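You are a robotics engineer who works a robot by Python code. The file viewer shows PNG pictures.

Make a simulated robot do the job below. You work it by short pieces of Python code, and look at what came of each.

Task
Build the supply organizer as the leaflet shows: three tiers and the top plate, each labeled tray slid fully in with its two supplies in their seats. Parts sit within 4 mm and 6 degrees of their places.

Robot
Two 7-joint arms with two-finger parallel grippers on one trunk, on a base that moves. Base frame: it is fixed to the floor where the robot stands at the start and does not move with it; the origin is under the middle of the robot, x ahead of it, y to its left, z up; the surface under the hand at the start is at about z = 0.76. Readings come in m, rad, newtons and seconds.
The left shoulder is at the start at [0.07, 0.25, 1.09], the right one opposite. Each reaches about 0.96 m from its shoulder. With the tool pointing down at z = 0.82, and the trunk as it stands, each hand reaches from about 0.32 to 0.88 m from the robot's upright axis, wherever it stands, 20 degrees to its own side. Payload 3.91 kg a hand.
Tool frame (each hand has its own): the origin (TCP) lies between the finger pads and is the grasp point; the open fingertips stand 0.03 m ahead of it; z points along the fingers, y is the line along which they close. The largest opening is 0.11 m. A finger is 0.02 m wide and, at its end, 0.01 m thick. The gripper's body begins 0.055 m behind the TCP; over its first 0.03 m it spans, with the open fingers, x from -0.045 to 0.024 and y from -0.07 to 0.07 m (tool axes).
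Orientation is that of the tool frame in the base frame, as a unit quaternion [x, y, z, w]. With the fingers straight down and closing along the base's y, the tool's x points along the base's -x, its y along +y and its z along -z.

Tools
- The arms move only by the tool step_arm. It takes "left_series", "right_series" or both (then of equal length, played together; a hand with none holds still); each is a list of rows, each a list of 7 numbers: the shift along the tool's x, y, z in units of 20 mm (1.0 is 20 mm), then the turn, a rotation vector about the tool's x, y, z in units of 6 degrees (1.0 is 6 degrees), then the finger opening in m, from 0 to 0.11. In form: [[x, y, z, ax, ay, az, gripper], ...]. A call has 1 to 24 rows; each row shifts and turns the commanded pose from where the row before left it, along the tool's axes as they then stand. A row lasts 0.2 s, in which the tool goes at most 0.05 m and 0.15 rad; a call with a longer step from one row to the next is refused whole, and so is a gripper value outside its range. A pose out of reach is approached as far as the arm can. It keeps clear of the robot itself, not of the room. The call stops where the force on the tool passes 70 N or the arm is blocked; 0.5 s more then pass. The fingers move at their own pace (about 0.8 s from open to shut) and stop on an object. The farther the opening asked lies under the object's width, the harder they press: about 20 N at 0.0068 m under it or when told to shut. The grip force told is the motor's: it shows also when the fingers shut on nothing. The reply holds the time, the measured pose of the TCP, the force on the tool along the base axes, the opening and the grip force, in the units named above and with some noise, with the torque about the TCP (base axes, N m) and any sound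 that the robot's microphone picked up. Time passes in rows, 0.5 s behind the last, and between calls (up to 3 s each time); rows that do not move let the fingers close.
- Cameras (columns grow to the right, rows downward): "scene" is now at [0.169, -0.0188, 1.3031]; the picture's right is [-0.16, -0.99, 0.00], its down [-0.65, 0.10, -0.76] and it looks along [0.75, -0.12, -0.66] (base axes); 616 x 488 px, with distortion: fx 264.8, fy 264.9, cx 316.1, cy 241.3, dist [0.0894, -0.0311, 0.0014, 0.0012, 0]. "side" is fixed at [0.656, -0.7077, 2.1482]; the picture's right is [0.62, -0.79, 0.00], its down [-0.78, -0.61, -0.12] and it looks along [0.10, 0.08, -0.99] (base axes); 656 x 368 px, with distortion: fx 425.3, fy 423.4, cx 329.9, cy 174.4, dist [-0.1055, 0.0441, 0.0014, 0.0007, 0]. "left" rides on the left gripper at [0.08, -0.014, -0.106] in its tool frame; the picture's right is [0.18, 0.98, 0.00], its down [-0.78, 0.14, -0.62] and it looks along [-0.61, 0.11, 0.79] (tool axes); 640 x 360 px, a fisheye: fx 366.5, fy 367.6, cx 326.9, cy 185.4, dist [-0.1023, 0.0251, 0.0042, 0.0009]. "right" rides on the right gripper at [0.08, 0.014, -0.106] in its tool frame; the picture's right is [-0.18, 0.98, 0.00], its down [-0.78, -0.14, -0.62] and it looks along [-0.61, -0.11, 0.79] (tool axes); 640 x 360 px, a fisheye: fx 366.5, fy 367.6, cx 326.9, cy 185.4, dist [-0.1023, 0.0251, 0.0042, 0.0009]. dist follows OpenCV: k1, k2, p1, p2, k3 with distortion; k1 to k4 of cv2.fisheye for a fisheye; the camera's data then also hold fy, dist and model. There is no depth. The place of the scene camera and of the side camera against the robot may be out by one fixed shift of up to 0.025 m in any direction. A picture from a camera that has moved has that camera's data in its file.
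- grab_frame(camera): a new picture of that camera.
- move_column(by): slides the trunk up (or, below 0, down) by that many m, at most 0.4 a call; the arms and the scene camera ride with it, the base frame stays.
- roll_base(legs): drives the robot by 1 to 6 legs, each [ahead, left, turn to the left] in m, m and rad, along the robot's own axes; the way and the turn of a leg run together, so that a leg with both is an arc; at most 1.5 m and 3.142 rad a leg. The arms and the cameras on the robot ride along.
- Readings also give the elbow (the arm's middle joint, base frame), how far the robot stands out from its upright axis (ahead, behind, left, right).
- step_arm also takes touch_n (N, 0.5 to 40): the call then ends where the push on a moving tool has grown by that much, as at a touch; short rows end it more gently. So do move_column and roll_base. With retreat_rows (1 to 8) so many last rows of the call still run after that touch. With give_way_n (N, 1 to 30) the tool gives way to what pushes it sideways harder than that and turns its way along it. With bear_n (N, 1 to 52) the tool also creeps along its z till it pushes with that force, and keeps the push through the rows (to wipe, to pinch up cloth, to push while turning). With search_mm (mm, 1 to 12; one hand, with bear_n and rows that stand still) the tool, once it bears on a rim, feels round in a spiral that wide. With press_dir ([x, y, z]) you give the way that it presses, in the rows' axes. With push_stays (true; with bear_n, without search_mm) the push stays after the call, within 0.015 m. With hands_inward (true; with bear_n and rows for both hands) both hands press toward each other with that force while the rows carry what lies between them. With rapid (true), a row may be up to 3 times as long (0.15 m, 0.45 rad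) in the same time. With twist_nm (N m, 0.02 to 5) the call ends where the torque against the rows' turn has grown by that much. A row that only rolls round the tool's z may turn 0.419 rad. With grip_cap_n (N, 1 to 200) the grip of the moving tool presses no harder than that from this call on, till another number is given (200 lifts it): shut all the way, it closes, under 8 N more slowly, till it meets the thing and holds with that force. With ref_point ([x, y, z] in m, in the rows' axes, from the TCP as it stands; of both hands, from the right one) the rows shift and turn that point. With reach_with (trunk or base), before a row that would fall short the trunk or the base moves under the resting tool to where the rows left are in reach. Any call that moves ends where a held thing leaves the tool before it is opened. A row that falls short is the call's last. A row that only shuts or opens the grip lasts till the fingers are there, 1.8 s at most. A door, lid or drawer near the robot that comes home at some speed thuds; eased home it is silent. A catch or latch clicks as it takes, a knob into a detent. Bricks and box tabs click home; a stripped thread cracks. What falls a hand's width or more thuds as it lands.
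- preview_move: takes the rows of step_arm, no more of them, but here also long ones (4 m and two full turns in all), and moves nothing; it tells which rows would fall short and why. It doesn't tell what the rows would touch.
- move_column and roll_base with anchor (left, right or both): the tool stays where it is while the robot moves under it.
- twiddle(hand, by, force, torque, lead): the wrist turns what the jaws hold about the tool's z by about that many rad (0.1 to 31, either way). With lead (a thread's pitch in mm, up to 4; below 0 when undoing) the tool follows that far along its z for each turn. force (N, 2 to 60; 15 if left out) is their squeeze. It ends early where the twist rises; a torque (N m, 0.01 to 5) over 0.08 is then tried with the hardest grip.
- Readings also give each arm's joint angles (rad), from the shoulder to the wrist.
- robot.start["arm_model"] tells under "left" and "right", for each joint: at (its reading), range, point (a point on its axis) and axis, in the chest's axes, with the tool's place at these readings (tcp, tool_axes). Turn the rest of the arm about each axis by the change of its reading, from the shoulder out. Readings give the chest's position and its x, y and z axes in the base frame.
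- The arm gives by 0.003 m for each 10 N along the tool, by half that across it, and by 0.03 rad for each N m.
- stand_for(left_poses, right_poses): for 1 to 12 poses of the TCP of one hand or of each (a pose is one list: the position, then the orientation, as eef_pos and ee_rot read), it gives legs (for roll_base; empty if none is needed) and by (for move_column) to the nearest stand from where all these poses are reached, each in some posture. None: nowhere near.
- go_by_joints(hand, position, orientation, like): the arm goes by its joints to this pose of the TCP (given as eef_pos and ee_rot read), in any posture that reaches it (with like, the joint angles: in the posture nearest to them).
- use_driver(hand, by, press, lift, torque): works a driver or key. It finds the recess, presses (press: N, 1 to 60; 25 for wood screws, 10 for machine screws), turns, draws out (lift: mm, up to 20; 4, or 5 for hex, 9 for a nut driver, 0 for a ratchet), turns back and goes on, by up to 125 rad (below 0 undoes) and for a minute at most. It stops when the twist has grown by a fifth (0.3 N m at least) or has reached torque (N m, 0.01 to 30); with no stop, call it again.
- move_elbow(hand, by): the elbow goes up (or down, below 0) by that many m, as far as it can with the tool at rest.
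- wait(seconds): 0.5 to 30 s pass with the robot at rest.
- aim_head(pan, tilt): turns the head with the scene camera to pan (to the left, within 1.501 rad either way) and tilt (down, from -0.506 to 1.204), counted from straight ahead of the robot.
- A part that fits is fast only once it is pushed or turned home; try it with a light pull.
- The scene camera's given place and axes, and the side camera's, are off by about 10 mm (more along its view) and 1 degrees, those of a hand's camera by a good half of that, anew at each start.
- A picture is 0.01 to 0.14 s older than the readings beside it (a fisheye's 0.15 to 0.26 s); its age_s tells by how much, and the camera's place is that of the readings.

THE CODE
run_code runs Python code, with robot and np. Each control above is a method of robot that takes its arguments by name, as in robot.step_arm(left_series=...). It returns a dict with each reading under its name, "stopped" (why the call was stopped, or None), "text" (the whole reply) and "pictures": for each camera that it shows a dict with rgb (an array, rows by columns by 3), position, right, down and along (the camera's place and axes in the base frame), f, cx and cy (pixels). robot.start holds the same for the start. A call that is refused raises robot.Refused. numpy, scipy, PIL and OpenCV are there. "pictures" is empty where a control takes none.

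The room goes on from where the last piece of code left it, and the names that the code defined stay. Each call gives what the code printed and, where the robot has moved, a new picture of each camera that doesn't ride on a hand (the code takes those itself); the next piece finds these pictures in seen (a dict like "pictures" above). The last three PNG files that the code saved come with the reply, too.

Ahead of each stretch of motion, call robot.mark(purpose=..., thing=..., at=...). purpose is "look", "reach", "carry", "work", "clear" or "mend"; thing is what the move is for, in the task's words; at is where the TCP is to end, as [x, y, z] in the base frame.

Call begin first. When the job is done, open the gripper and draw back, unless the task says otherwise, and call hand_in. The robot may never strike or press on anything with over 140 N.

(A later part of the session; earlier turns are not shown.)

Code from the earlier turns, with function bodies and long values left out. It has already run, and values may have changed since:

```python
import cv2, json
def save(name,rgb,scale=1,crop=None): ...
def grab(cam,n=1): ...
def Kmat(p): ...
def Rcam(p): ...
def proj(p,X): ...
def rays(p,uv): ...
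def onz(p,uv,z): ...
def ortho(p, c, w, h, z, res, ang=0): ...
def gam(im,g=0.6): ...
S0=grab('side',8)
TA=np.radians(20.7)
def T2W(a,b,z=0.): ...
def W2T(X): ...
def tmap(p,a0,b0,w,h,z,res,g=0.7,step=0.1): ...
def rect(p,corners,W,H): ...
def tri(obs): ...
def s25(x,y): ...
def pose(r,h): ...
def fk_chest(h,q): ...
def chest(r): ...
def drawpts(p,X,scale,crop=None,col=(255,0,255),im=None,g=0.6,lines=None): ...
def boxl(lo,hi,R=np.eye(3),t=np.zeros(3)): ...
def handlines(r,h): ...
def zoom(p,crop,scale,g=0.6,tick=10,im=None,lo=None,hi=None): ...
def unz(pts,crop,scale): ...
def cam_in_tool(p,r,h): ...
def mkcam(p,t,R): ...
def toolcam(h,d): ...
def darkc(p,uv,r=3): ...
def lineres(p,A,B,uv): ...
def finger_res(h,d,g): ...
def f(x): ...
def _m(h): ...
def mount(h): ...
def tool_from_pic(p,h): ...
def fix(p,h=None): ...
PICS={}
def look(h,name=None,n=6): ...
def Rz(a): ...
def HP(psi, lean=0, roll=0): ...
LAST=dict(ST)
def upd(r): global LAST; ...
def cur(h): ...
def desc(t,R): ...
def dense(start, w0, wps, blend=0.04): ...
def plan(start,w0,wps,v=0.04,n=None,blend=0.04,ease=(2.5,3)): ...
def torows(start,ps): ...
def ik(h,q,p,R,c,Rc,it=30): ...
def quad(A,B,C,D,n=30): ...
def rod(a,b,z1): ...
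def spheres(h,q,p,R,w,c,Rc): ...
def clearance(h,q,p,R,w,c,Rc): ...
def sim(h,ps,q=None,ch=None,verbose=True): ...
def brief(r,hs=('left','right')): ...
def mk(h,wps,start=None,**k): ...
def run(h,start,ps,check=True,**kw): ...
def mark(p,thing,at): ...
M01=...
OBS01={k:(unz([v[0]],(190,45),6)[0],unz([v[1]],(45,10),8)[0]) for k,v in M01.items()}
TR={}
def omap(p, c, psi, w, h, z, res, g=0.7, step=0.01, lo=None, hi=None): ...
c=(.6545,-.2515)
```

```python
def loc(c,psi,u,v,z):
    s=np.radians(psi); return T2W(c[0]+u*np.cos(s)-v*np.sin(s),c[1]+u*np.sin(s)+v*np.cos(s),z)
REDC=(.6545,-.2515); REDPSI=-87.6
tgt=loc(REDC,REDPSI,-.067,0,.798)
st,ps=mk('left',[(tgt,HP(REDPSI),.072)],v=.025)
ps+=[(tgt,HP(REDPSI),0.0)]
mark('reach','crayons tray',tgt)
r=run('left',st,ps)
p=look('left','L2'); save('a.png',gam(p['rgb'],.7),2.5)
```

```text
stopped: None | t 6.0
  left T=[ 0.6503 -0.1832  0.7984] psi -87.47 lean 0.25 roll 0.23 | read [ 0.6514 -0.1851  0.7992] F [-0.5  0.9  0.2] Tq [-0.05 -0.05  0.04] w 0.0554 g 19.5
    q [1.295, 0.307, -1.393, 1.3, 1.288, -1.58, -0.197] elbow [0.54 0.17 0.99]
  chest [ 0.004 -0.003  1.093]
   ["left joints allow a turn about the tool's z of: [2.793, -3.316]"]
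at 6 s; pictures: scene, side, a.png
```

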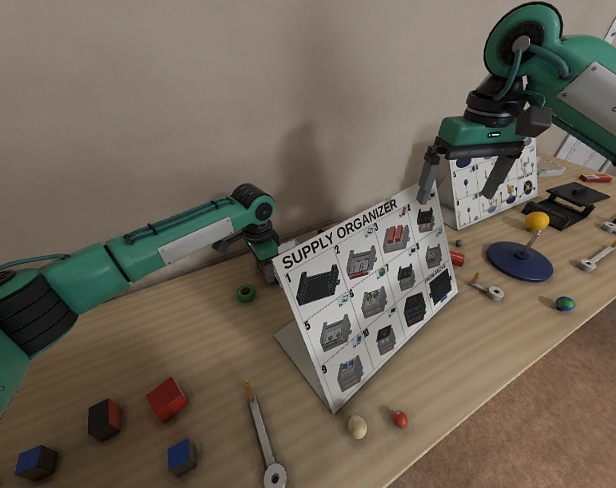

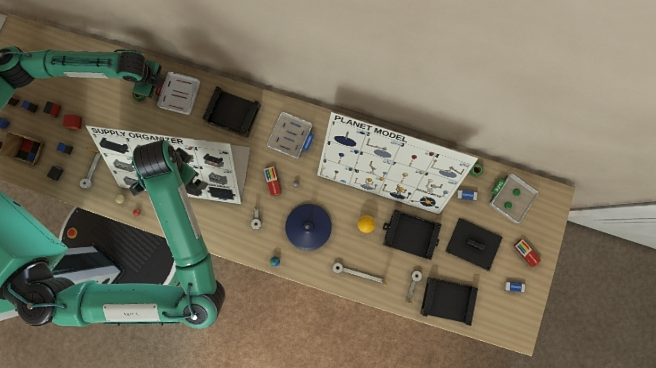

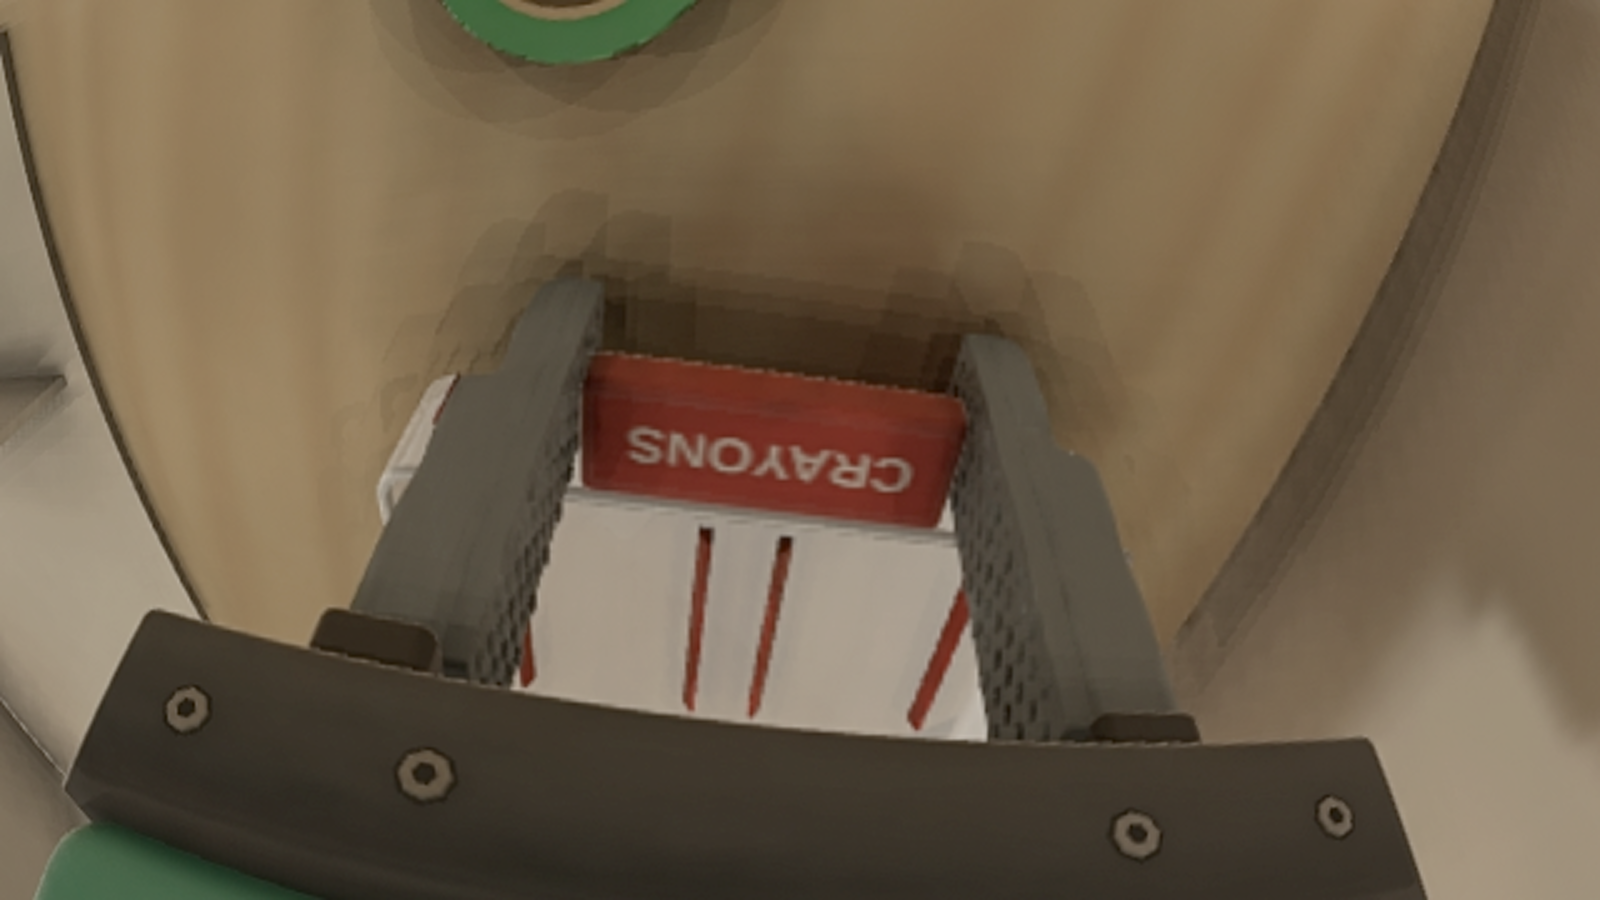

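```python
t,R=cur('left'); tgt=t+[0,0,.15]
st,ps=mk('left',[(tgt,HP(REDPSI),0.0)],v=.035)
sim('left',ps)
mark('carry','crayons tray',tgt)
r=run('left',st,ps)
p=look('left','L3'); save('a.png',np.vstack([zoom(PICS['L2'],(140,100,470,310),4,g=.8),zoom(p,(140,100,470,310),4,g=.8)]))
```

```text
left n 7 ikerr 0.0001 margin 0.22 q [ 1.48  0.31 -1.3   1.33  1.43 -1.79 -0.17] elbow [0.55 0.17 1.06] {'wall': (0.045, 'body', 6)}
stopped: None | t 7.9
  left T=[ 0.6505 -0.1845  0.9492] psi -87.49 lean -0.21 roll -0.29 | read [ 0.6518 -0.1861  0.9484] F [-0.3 -0.3  0.7] Tq [0.04 0.   0.  ] w 0.0554 g 19.8
    q [1.487, 0.3, -1.3, 1.319, 1.431, -1.789, -0.171] elbow [0.55 0.17 1.06]
  chest [ 0.005 -0.002  1.09 ]
   ["left joints allow a turn about the tool's z of: [2.793, -3.142]"]
at 8 s; pictures: scene, side, a.png
```

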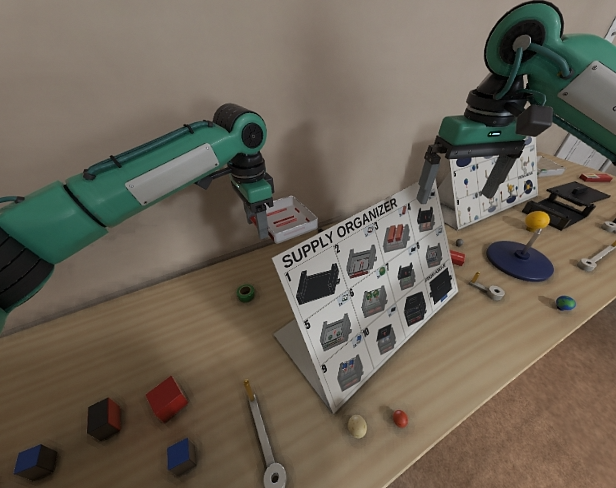

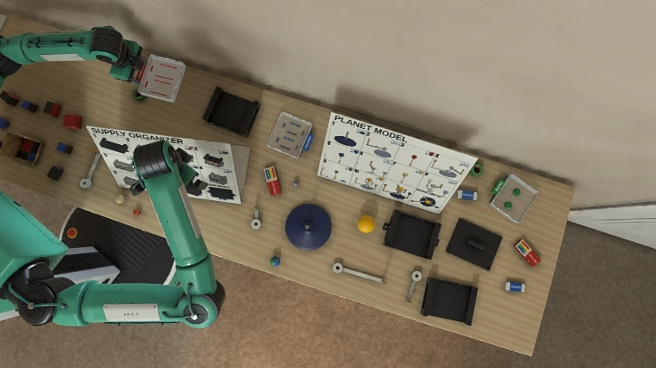

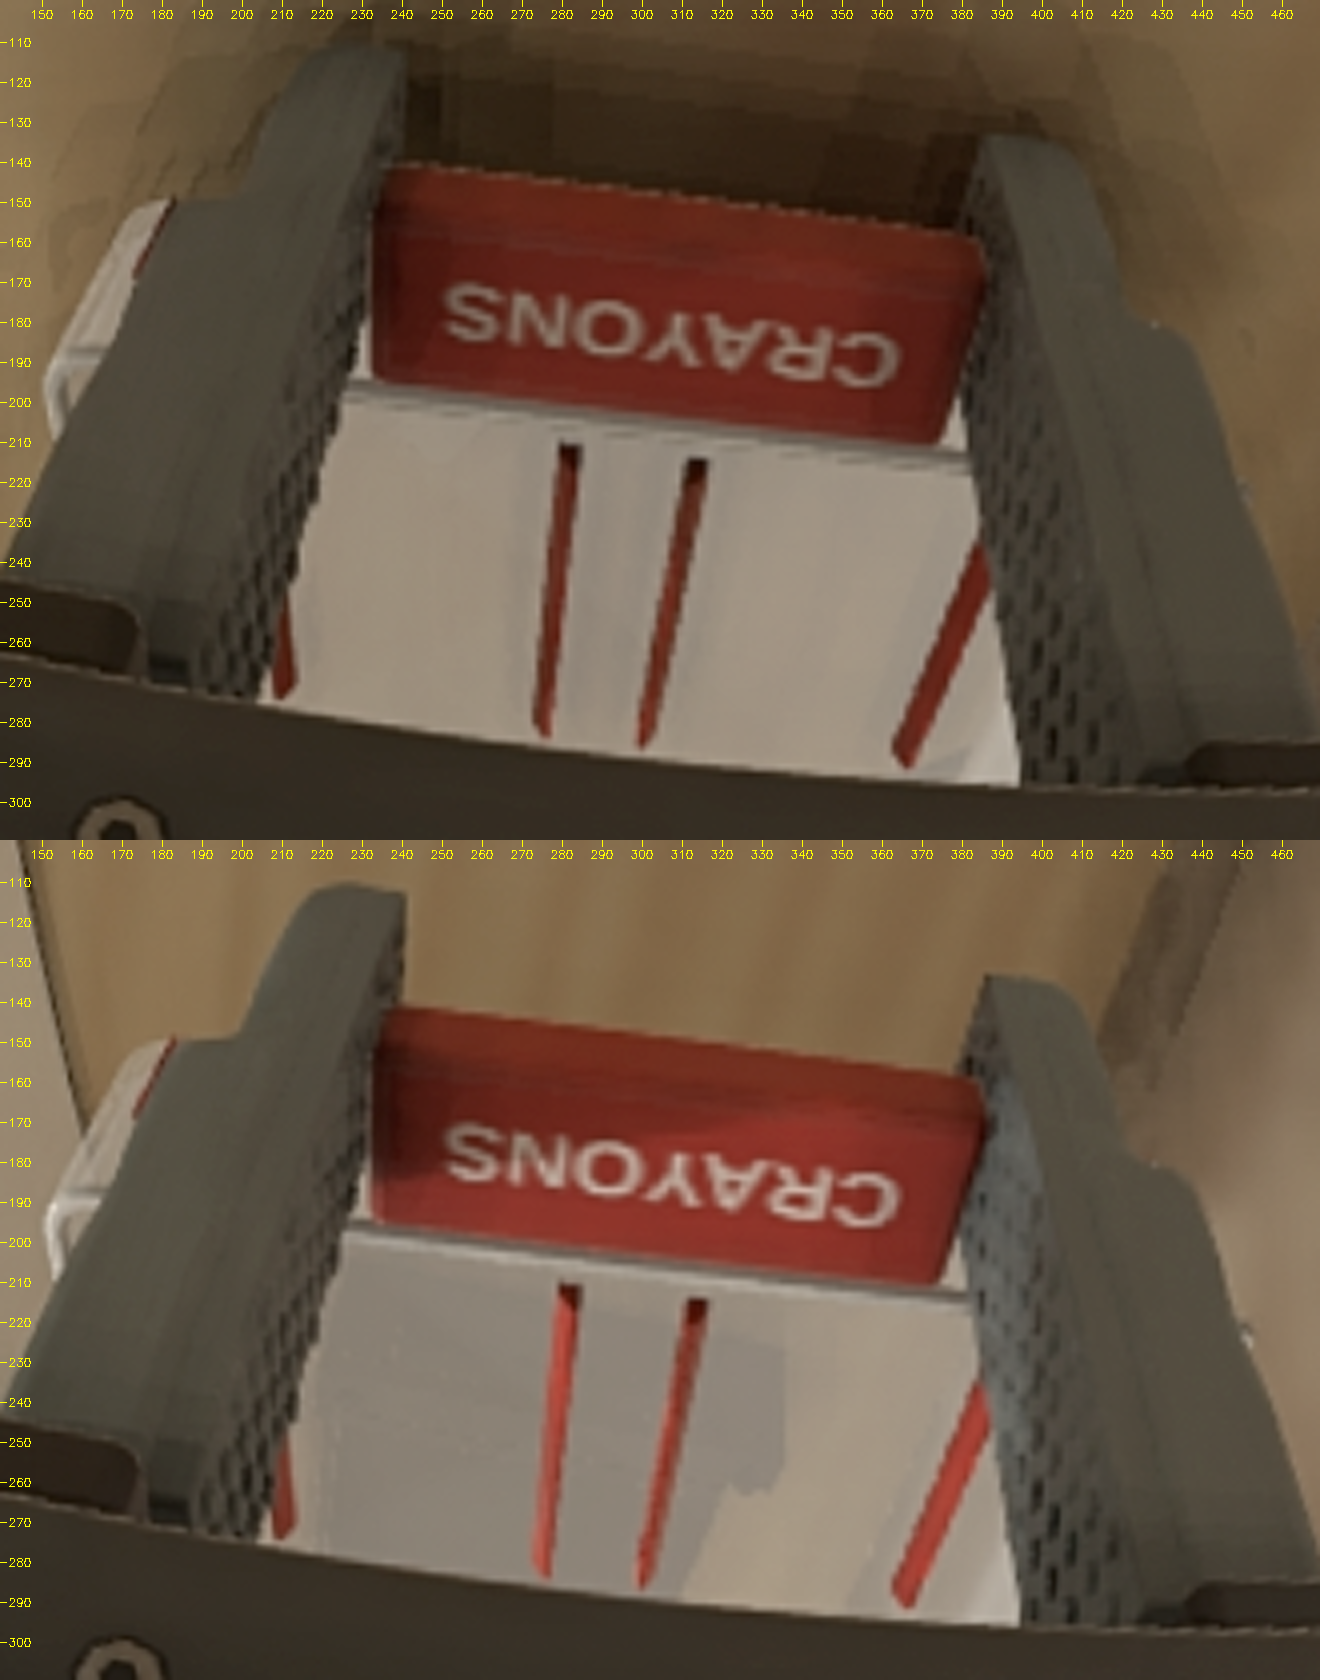

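```python
def legs_to(pts):
    x,y,h=LAST['robot x, y, heading']; out=[]
    for a,b,psi in pts:
        X=T2W(a,b); hh=TA+np.radians(psi); th=hh-h
        d=Rz(-h)[:2,:2]@(X[:2]-[x,y])
        V=np.eye(2) if abs(th)<1e-6 else np.array([[np.sin(th),-(1-np.cos(th))],[1-np.cos(th),np.sin(th)]])/th
        v=np.linalg.solve(V,d); out.append([float(v[0]),float(v[1]),float(th)]); x,y,h=X[0],X[1],hh
    return out
def stand(): 
    x,y,h=LAST['robot x, y, heading']; print('stand',np.round(W2T(np.array([x,y,0]))[:2],3),round(np.degrees(h-TA),2),'out',LAST['stands out'])
t,R=cur('left')
mark('carry','crayons tray',t+[0,0,.16])
r=upd(robot.move_column(by=0.16)); brief(r)
legs=legs_to([(-.14,-.30,0),(-.13,-1.0,0),(-.07,-1.22,0)]); print(legs)
mark('carry','crayons tray',T2W(-.07+.674,-1.22+.057,1.11))
r=upd(robot.roll_base(legs=legs)); brief(r); stand()
save('a.png',gam(look('left','L4')['rgb'],.7),2); save('b.png',gam(look('right','R4')['rgb'],.7),2)
```

```text
stopped: None | t 10.4
  left T=[ 0.6516 -0.1858  1.1062] psi -87.48 lean -0.28 roll -0.39 | read [ 0.6523 -0.1874  1.1066] F [-0.5  0.3 -0.9] Tq [0.04 0.02 0.04] w 0.0554 g 20.2
    q [1.499, 0.302, -1.316, 1.319, 1.445, -1.78, -0.169] elbow [0.55 0.17 1.23]
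  right T=[ 0.4045 -0.4807  1.2337] psi -20.70 lean -0.07 roll 0.12 | read [ 0.4044 -0.4791  1.2326] F [-0.2  0.2 -0.4] Tq [-0.03 -0.03  0.03] w 0.1098 g 0.0
    q [1.597, 0.927, -1.127, 1.815, -1.435, 2.014, -2.218] elbow [ 0.11 -0.64  1.26]
  chest [ 0.005 -0.002  1.249]
[[-0.08381247912158403, -0.32303772327953156, 0.3572831551628262], [0.009999999999999945, -0.7000000000000002, 0.0], [0.06000000000000011, -0.21999999999999978, 0.0]]
stopped: None | t 18.0
  left T=[ 0.5808 -1.1806  1.1088] psi -68.03 lean -0.10 roll -0.17 | read [ 0.5821 -1.1803  1.1081] F [ 0.8  0.8 -0.4] Tq [ 0.07 -0.01  0.  ] w 0.0554 g 19.5
    q [1.499, 0.302, -1.316, 1.321, 1.445, -1.782, -0.169] elbow [ 0.37 -0.88  1.23]
  right T=[ 0.4469 -1.5408  1.2339] psi -1.21 lean -0.12 roll -0.02 | read [ 0.4444 -1.5416  1.2342] F [-0.1 -0.6 -0.3] Tq [ 0.01 -0.   -0.01] w 0.1098 g 0.1
    q [1.597, 0.925, -1.127, 1.817, -1.435, 2.014, -2.217] elbow [ 0.22 -1.79  1.27]
  chest [-0.088 -1.223  1.248]
stand [-0.097 -1.223] -1.51 out [0.737, 0.29, 0.431, 0.643]
at 18 s; pictures: scene, side, a.png, b.png
```

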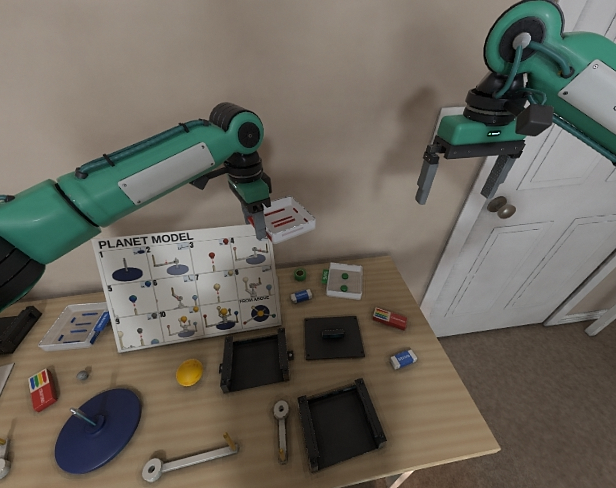

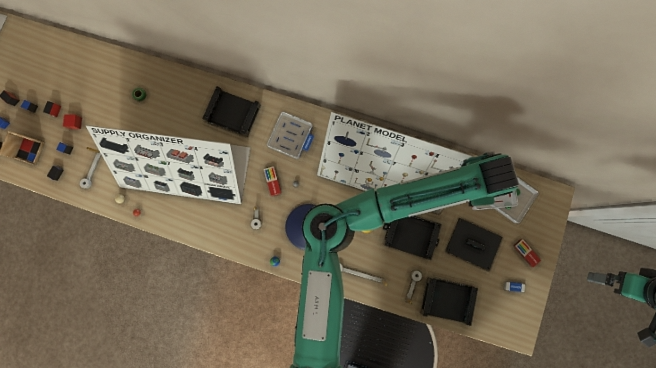

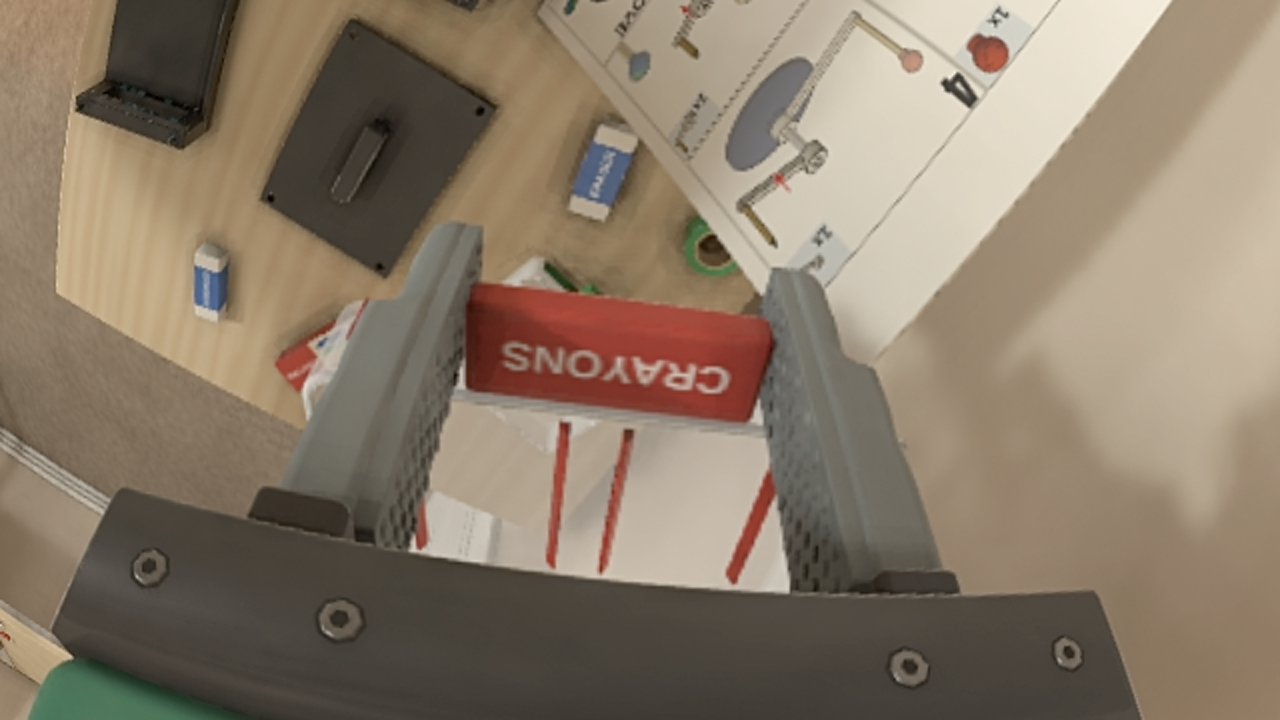

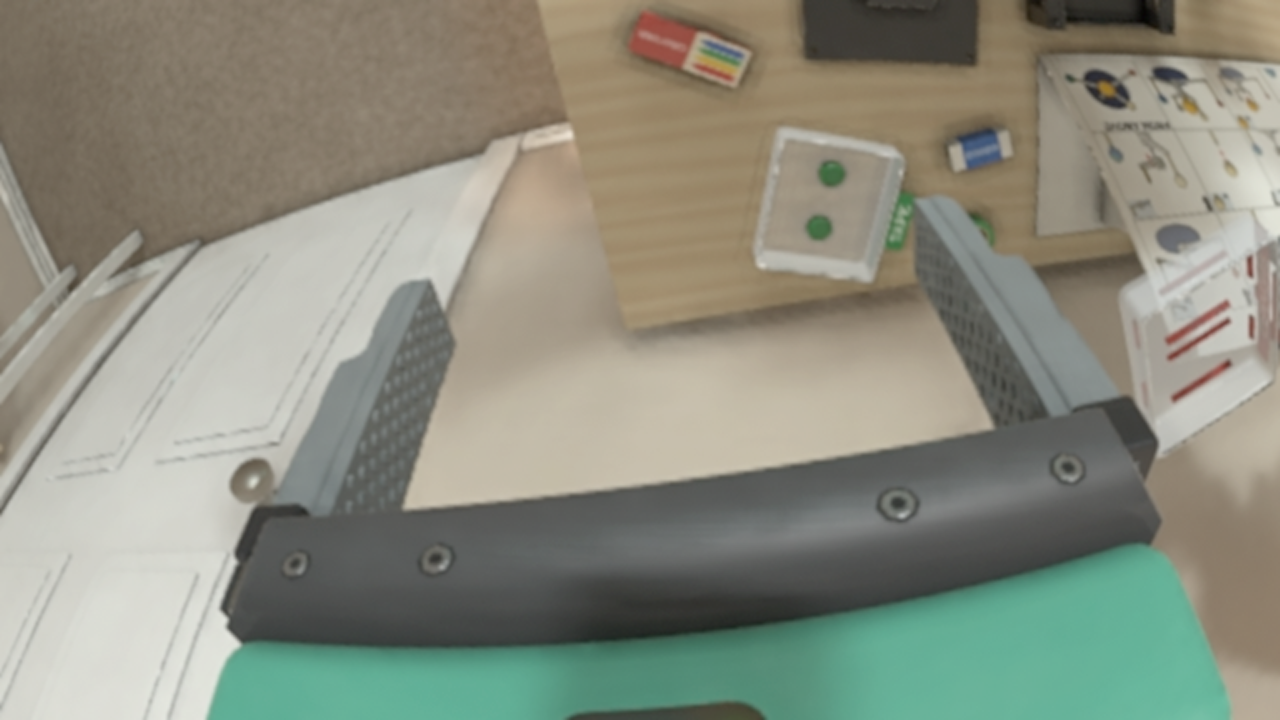

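```python
C1=grab('scene',16); S1=grab('side',8)
save('a.png',zoom(C1,(200,310,400,480),8,g=.6,hi=170))
save('b.png',zoom(S0,(365,195,485,330),10,g=.6,hi=170))
save('c.png',zoom(PICS['L4'],(30,0,260,145),7,g=.6,hi=150))
```

```text
at 18 s; pictures: a.png, b.png, c.png
```

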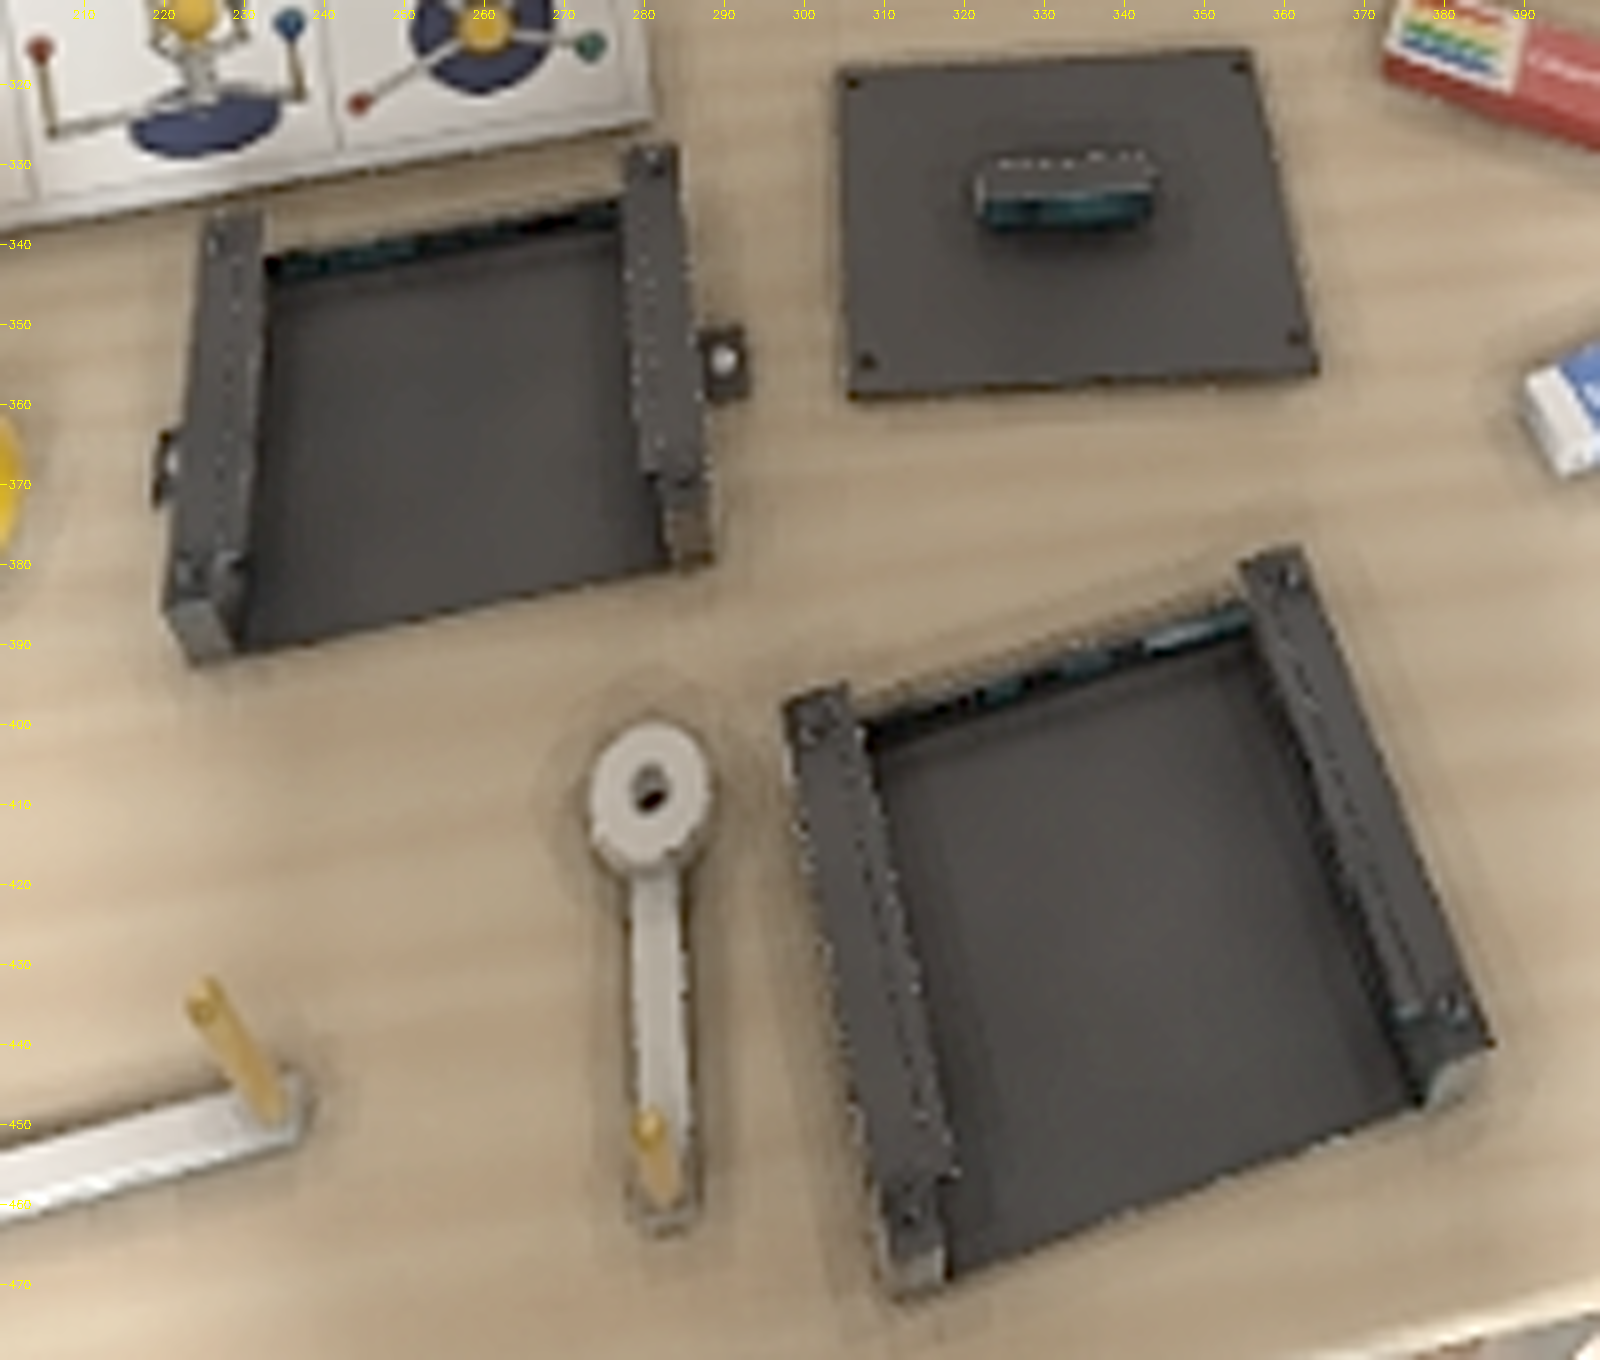

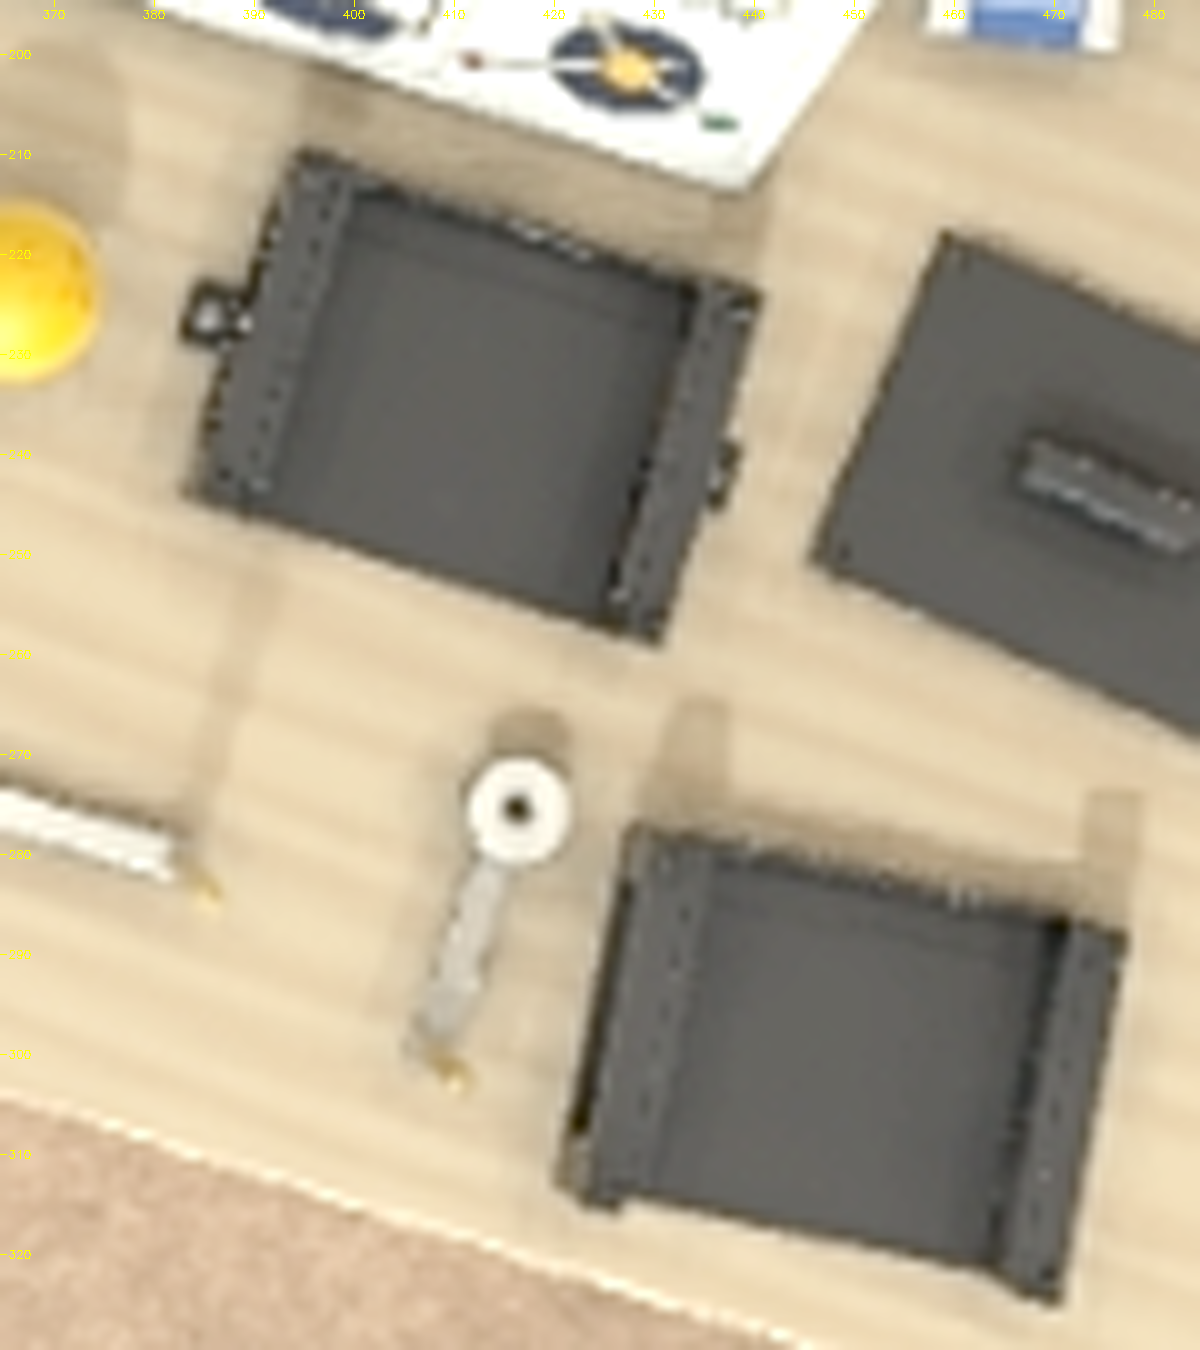

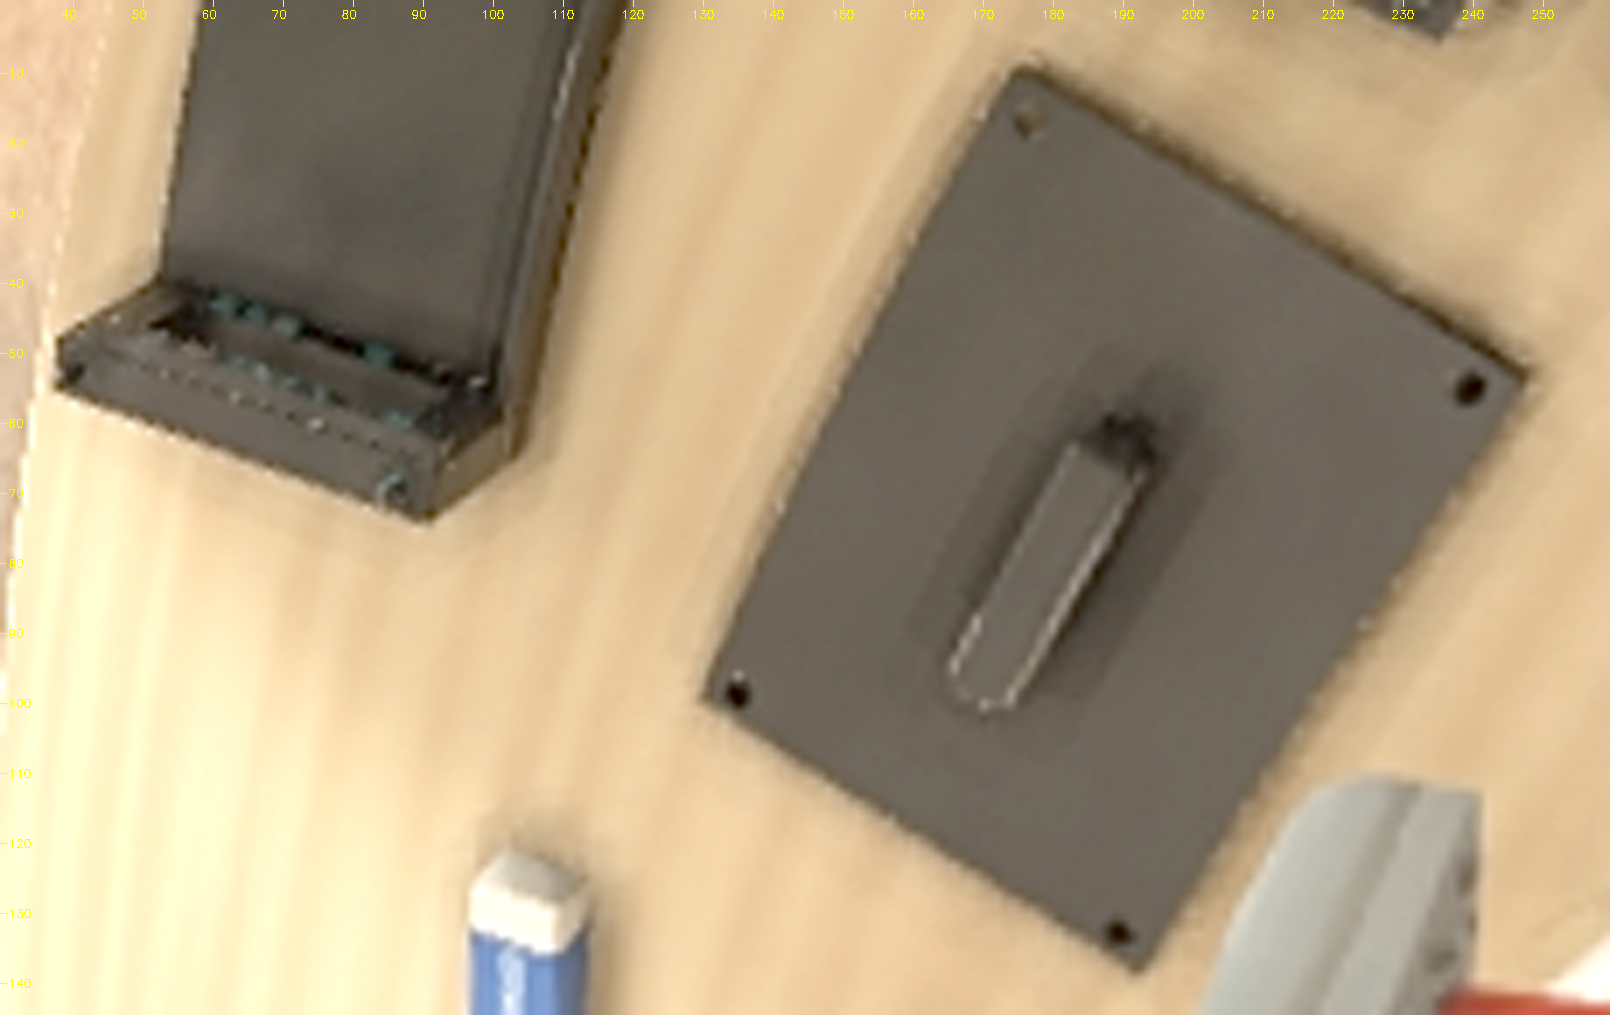

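```python
save('a.png',zoom(PICS['R4'],(300,0,600,150),5,g=.7))
save('b.png',zoom(C1,(270,240,430,380),8,g=.7))
save('c.png',zoom(S0,(430,150,560,300),8,g=.7))
```

```text
at 18 s; pictures: a.png, b.png, c.png
```

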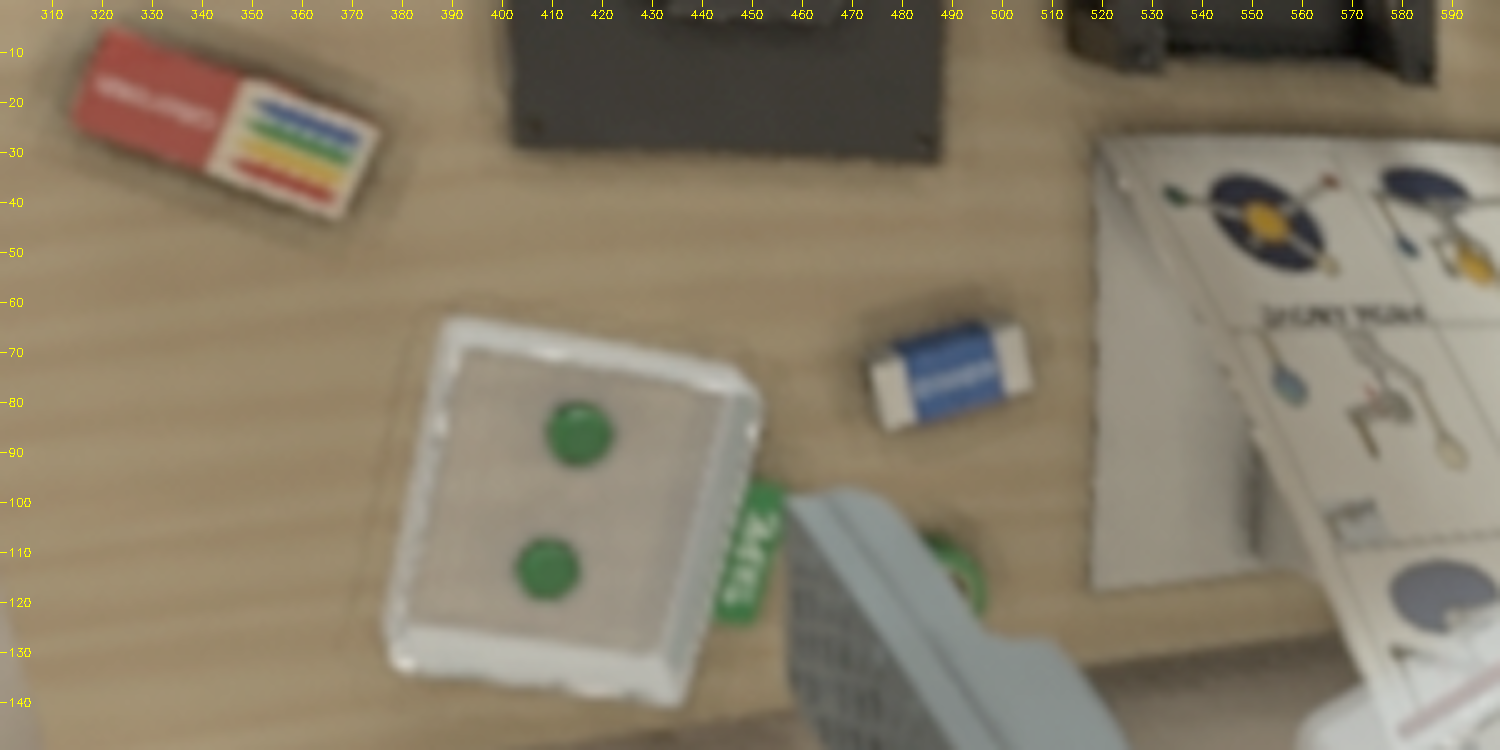

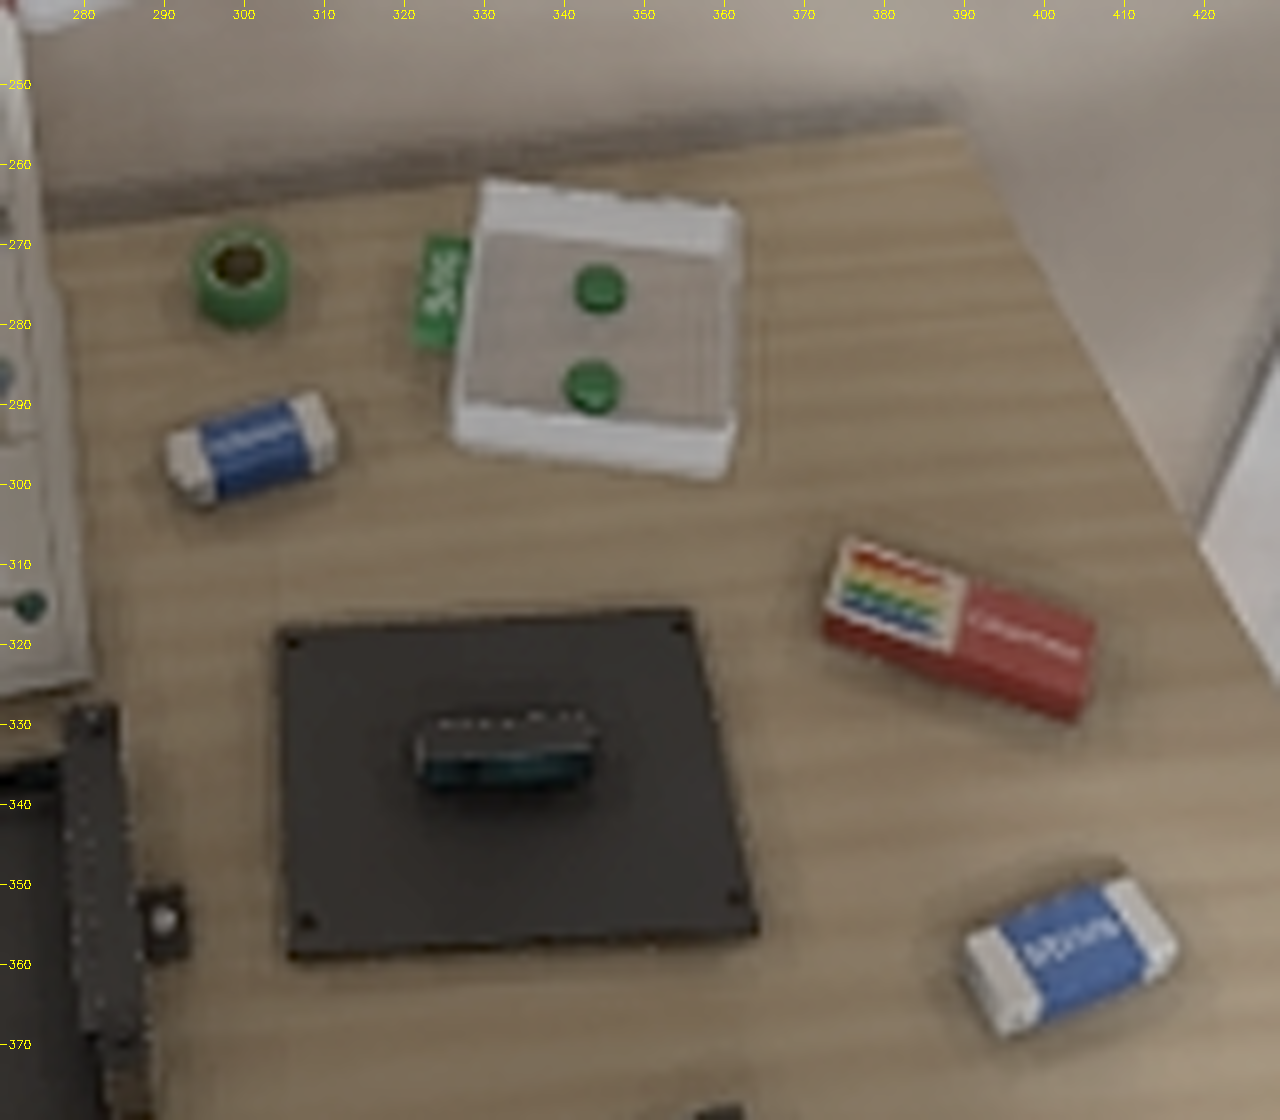

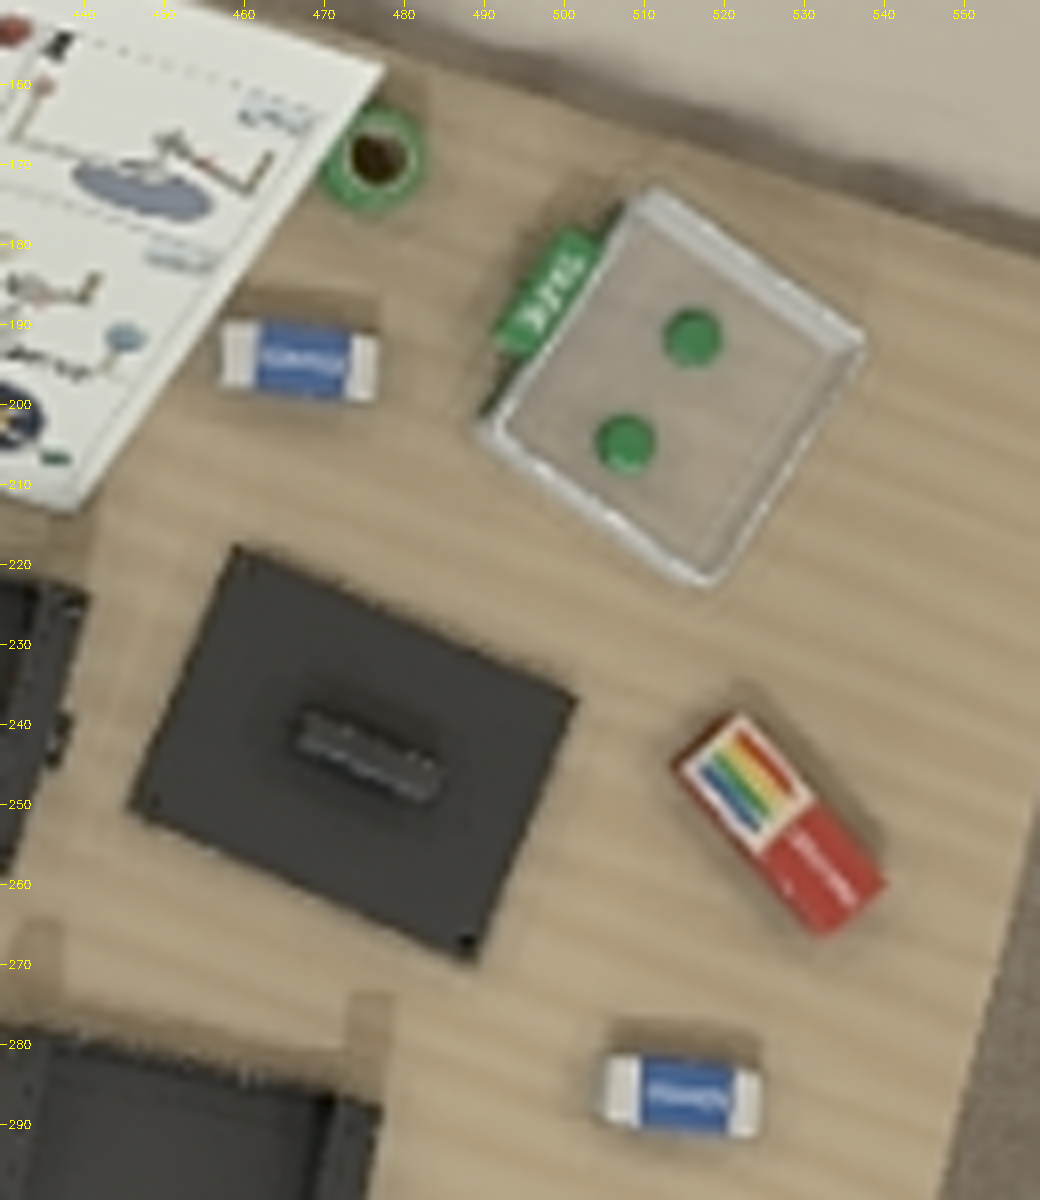

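```python
save('a.png',zoom(C1,(20,330,260,488),6,g=.7))
save('b.png',zoom(S0,(230,140,400,300),8,g=.7))
save('c.png',zoom(PICS['R0'],(0,0,230,300),4,g=.7))
```

```text
at 18 s; pictures: a.png, b.png, c.png
```

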